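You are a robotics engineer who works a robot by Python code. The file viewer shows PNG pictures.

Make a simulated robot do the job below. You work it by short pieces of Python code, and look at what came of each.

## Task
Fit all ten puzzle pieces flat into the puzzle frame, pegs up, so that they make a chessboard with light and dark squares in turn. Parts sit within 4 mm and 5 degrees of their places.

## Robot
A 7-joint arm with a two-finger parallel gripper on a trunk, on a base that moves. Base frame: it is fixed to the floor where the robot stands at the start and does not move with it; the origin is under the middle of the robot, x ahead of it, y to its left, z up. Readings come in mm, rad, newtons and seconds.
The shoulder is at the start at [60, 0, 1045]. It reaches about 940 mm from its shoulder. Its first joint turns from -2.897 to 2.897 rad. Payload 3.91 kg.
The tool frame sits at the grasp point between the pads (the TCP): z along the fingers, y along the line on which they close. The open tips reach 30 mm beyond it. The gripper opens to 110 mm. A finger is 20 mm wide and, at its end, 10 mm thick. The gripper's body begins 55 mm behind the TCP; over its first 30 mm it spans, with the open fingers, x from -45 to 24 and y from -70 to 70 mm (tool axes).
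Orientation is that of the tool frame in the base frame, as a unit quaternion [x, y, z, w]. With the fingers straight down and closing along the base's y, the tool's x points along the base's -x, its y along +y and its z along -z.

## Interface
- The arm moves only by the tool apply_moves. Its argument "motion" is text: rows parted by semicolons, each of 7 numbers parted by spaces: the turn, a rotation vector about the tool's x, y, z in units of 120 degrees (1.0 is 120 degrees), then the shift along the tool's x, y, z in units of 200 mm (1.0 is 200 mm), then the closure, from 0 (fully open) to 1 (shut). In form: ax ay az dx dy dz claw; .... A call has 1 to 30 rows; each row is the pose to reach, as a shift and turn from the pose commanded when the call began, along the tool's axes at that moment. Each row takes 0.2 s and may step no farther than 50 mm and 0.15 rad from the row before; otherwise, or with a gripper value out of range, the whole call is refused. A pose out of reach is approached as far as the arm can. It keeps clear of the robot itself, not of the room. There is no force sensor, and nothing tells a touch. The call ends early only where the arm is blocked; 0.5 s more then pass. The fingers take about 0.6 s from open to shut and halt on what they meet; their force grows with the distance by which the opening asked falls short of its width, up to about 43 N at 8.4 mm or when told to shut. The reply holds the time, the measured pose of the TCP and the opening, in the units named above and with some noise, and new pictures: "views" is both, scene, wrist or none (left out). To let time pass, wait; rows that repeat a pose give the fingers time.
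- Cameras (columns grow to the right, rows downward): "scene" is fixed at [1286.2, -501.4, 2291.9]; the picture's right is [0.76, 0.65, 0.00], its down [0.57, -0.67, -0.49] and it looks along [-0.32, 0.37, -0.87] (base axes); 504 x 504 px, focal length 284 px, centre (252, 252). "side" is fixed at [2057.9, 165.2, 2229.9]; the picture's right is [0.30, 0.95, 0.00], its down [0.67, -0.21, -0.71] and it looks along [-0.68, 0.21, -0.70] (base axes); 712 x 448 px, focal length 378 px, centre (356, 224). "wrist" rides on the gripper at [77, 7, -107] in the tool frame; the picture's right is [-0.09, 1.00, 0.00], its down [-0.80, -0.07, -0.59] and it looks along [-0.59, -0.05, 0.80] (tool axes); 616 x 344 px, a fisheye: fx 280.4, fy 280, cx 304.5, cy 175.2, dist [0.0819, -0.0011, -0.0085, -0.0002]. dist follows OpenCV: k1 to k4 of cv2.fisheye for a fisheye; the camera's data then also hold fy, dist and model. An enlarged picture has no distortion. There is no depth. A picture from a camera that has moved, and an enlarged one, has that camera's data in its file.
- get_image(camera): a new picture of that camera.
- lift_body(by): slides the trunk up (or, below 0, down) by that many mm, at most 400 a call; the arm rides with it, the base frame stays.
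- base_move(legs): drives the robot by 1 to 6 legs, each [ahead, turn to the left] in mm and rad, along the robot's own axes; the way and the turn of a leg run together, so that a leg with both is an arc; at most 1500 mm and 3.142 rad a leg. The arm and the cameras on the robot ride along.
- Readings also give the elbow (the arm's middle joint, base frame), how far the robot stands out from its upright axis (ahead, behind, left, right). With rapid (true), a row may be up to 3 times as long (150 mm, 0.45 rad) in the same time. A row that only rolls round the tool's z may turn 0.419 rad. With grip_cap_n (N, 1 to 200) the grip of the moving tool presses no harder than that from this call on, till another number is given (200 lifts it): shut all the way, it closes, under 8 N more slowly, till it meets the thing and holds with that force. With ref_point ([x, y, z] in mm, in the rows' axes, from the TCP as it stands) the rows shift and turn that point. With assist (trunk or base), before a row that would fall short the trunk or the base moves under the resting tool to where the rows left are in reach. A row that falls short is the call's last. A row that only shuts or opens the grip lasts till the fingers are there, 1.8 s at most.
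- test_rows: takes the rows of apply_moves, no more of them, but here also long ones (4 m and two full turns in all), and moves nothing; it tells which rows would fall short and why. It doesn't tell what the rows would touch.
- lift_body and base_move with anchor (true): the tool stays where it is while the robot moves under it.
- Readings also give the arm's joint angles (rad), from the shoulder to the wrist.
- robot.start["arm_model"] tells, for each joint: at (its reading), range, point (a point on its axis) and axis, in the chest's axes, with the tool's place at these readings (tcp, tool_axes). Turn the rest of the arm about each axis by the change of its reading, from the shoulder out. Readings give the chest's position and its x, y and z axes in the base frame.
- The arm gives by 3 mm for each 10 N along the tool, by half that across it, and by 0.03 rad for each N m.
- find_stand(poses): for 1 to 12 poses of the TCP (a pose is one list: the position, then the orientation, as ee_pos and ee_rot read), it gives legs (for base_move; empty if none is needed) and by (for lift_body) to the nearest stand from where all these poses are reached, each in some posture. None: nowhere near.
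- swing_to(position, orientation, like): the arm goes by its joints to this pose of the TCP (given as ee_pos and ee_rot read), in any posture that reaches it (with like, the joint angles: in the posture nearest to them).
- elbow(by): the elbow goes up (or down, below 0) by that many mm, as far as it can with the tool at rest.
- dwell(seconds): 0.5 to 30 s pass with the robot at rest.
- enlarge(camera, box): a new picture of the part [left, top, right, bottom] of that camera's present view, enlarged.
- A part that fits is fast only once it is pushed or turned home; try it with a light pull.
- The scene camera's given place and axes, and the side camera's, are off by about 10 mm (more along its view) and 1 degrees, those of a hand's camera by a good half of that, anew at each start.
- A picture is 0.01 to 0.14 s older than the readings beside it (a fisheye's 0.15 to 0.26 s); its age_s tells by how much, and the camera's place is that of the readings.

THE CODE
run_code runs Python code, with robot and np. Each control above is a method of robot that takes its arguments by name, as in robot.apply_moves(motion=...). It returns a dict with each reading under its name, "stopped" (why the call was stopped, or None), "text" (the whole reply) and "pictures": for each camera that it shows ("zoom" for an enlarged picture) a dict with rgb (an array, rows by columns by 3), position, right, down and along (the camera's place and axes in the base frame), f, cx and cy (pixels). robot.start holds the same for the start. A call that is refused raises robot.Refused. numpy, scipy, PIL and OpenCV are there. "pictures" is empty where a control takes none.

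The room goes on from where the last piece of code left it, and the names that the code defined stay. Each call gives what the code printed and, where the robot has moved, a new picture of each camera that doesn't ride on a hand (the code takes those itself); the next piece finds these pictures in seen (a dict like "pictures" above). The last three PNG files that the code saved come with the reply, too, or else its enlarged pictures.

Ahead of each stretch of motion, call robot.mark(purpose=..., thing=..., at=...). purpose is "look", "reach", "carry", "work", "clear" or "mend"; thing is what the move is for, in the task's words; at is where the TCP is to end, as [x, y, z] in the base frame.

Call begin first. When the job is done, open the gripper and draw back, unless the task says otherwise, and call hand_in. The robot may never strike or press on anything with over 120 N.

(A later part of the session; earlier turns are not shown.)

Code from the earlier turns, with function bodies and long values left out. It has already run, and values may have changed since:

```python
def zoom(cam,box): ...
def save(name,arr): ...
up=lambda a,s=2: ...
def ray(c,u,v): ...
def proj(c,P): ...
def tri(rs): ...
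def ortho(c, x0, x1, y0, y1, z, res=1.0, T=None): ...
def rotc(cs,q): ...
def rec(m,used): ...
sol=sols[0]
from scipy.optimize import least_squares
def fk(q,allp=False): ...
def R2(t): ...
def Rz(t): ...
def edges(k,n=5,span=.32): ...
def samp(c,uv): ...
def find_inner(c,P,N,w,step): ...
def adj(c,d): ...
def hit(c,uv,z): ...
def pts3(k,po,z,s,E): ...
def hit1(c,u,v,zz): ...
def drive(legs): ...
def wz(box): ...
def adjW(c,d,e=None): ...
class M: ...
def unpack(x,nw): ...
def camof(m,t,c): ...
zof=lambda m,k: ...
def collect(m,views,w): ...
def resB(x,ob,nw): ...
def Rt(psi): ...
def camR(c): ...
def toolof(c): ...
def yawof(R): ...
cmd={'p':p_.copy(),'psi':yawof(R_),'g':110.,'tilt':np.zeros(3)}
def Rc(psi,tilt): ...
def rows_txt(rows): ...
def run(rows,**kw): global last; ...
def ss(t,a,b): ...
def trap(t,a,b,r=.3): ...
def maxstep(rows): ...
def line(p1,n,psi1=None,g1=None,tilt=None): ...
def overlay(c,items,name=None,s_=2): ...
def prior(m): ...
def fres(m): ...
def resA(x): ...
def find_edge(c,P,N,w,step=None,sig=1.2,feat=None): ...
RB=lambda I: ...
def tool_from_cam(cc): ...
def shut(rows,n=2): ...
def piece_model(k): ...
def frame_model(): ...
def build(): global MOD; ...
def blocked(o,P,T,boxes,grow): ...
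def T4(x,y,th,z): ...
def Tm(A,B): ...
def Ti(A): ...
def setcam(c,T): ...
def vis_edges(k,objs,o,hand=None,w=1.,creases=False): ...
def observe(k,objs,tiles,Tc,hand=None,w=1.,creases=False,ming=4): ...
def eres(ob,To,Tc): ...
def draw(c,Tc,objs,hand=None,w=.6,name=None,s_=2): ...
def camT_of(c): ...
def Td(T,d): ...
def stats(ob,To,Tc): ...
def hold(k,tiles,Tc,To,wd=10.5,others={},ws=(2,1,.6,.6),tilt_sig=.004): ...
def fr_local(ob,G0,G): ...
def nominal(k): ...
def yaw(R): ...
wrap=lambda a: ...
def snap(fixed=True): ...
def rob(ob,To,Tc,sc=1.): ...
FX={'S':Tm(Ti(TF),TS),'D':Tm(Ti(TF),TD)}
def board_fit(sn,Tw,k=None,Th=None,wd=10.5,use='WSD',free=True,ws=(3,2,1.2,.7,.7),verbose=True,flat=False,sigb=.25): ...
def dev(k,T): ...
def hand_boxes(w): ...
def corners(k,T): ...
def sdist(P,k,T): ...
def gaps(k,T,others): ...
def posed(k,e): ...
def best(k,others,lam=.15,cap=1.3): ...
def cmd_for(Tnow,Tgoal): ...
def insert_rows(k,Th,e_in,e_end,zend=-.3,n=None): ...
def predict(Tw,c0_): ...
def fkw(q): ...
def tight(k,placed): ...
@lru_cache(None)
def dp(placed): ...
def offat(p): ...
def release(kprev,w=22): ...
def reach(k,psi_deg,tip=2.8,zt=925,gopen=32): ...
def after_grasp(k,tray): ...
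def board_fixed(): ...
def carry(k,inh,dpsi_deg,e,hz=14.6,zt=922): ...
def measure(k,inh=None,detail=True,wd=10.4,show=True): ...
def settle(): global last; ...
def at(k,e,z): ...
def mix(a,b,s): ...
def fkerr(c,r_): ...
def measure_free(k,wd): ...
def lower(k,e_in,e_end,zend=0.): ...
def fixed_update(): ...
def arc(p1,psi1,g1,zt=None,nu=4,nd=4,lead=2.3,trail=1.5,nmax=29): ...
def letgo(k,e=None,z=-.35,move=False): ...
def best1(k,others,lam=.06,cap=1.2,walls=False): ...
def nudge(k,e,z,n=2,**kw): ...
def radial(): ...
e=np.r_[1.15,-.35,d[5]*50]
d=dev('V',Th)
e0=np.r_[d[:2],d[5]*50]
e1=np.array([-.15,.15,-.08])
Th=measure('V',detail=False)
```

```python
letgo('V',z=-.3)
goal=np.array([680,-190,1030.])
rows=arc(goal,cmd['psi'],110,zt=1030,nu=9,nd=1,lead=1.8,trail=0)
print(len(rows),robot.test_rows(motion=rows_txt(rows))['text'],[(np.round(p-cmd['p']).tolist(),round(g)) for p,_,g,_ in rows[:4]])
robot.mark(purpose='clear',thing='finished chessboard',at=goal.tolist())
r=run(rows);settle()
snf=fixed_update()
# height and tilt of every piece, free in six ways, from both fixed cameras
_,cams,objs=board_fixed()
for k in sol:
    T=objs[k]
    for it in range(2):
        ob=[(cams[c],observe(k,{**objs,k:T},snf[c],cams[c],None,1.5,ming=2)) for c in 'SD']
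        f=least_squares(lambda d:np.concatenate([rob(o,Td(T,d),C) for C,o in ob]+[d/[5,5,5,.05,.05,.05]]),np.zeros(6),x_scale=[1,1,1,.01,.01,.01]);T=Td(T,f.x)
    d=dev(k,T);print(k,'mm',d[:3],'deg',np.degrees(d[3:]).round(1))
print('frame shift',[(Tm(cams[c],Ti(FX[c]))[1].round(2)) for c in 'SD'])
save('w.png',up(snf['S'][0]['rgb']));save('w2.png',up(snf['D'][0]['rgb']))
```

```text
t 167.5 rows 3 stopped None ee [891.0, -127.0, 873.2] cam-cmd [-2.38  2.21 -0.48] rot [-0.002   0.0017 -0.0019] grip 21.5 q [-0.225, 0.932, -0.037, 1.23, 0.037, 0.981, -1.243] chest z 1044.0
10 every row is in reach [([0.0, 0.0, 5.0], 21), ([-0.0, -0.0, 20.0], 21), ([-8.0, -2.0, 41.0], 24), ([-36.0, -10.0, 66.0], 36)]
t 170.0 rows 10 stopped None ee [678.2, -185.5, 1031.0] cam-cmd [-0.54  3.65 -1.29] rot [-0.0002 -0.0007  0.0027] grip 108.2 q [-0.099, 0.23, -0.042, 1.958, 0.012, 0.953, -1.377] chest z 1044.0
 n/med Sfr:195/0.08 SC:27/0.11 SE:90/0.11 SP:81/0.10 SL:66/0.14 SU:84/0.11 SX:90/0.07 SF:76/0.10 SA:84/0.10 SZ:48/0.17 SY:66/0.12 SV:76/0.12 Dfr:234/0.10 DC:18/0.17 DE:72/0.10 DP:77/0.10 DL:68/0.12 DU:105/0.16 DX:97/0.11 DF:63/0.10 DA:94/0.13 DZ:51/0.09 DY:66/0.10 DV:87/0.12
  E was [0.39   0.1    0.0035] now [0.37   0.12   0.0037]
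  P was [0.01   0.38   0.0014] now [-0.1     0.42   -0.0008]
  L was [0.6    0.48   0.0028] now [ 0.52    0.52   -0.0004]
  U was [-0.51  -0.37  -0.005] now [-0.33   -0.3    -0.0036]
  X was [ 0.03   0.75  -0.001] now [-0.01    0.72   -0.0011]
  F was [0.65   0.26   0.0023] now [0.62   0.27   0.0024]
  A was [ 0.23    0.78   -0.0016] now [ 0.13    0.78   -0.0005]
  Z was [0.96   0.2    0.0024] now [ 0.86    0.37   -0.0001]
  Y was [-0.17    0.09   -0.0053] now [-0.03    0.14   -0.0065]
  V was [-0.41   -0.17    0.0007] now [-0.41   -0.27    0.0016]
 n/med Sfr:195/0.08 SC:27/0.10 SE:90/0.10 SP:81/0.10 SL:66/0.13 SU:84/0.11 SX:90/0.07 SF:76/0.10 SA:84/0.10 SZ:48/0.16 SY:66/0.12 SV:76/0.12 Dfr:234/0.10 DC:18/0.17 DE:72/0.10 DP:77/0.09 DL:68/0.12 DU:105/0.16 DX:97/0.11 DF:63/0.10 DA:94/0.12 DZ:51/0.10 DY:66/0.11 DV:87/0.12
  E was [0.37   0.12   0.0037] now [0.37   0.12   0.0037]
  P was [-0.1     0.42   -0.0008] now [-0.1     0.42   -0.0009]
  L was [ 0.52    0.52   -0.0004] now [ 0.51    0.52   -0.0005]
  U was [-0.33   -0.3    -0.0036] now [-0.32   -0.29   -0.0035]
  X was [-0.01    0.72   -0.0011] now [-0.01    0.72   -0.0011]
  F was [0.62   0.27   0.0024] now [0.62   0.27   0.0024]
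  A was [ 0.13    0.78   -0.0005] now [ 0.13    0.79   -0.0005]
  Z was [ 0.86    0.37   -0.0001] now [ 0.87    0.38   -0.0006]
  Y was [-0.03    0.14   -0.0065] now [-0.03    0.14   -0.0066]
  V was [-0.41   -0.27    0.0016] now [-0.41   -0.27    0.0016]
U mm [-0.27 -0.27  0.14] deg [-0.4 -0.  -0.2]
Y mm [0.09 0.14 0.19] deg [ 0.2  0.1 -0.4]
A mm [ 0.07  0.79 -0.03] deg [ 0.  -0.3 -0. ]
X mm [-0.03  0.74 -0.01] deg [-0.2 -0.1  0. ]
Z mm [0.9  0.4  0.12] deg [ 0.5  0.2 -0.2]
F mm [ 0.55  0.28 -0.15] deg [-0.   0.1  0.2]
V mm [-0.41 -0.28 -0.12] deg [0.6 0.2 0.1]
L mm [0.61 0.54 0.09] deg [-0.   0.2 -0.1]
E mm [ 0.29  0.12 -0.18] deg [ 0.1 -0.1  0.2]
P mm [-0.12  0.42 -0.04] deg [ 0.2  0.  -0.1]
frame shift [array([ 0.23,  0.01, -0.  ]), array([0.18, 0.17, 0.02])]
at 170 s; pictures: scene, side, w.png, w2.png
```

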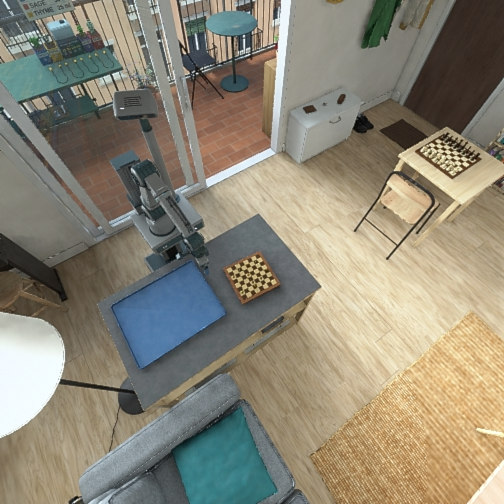

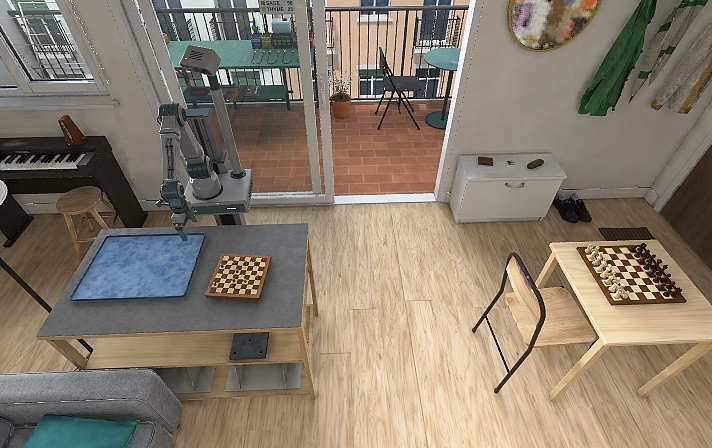

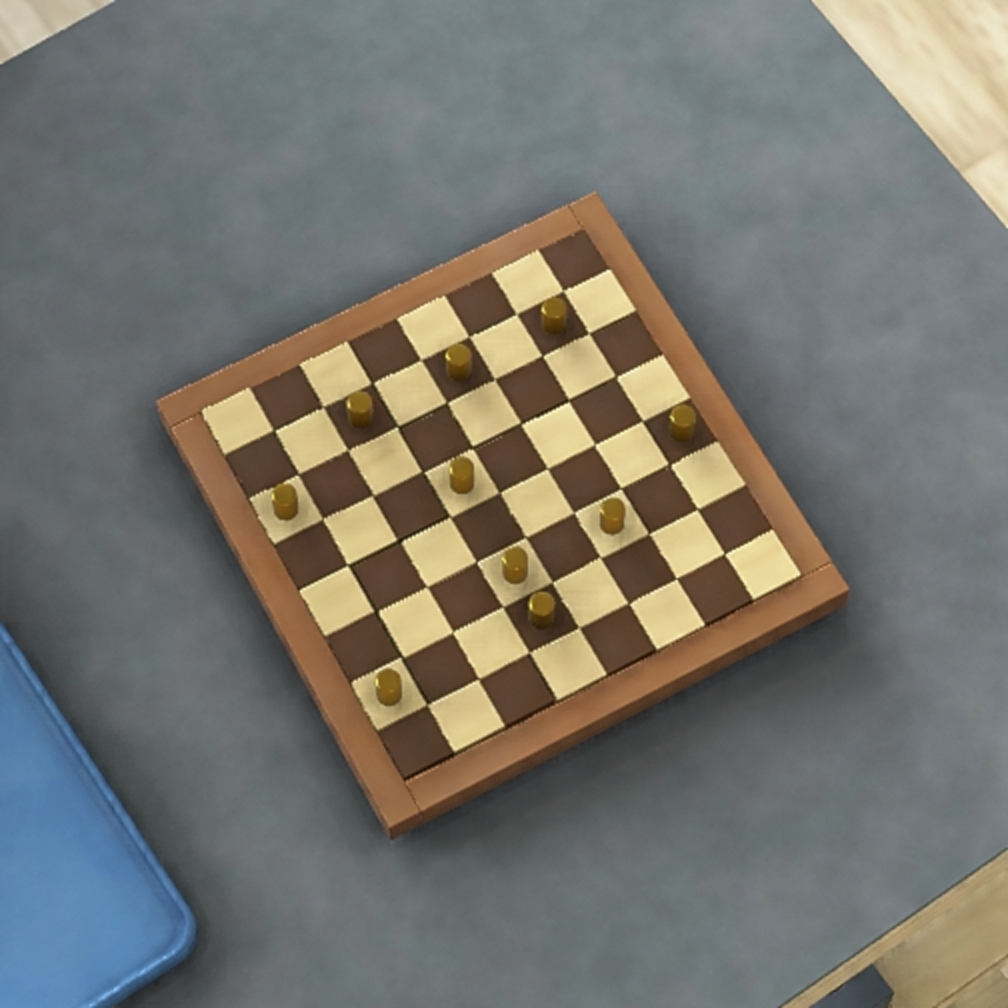

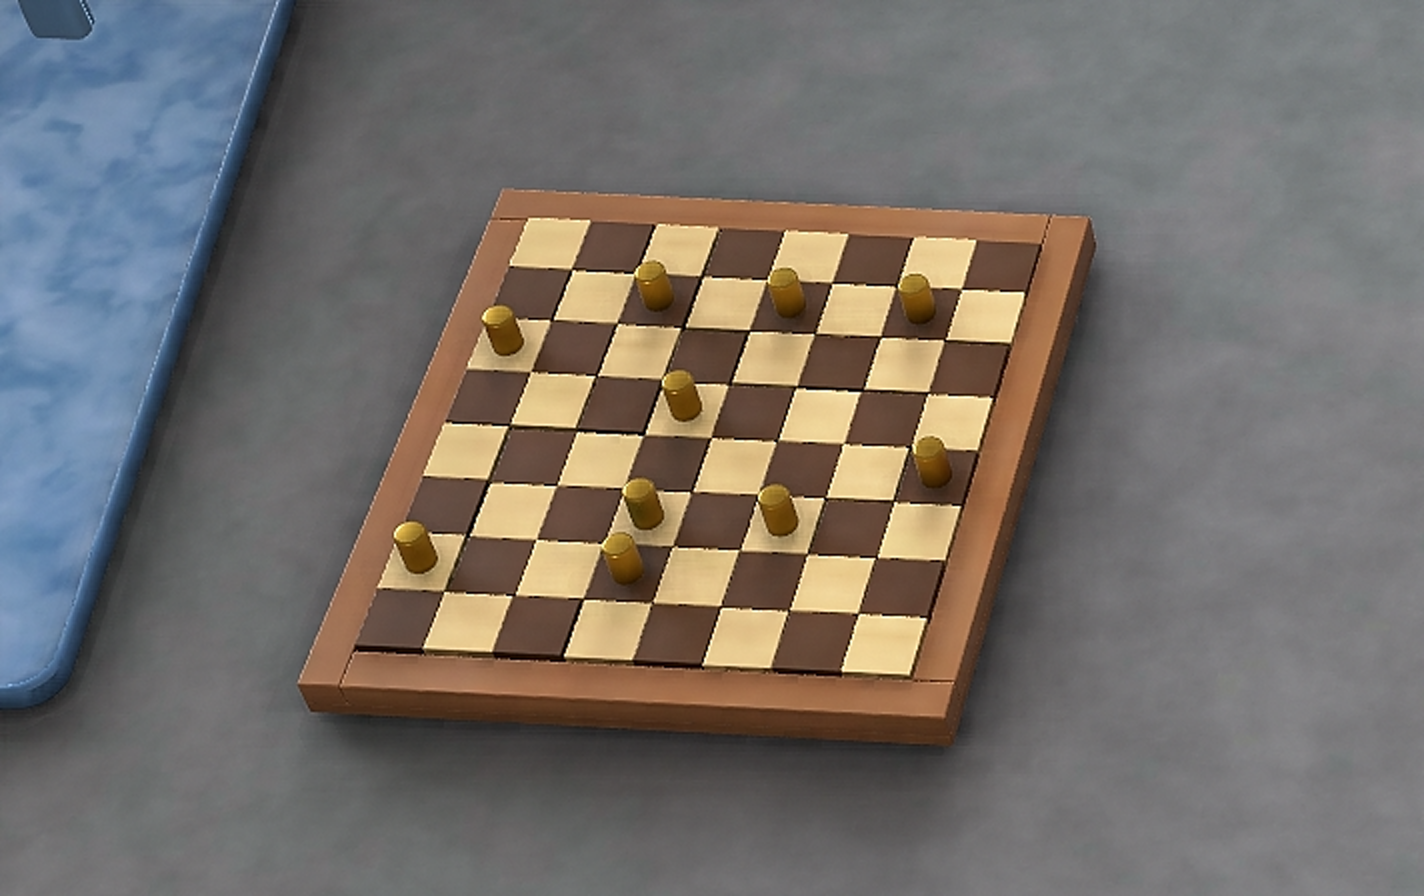

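Request:
hand_in()

```text
Handed in.
```

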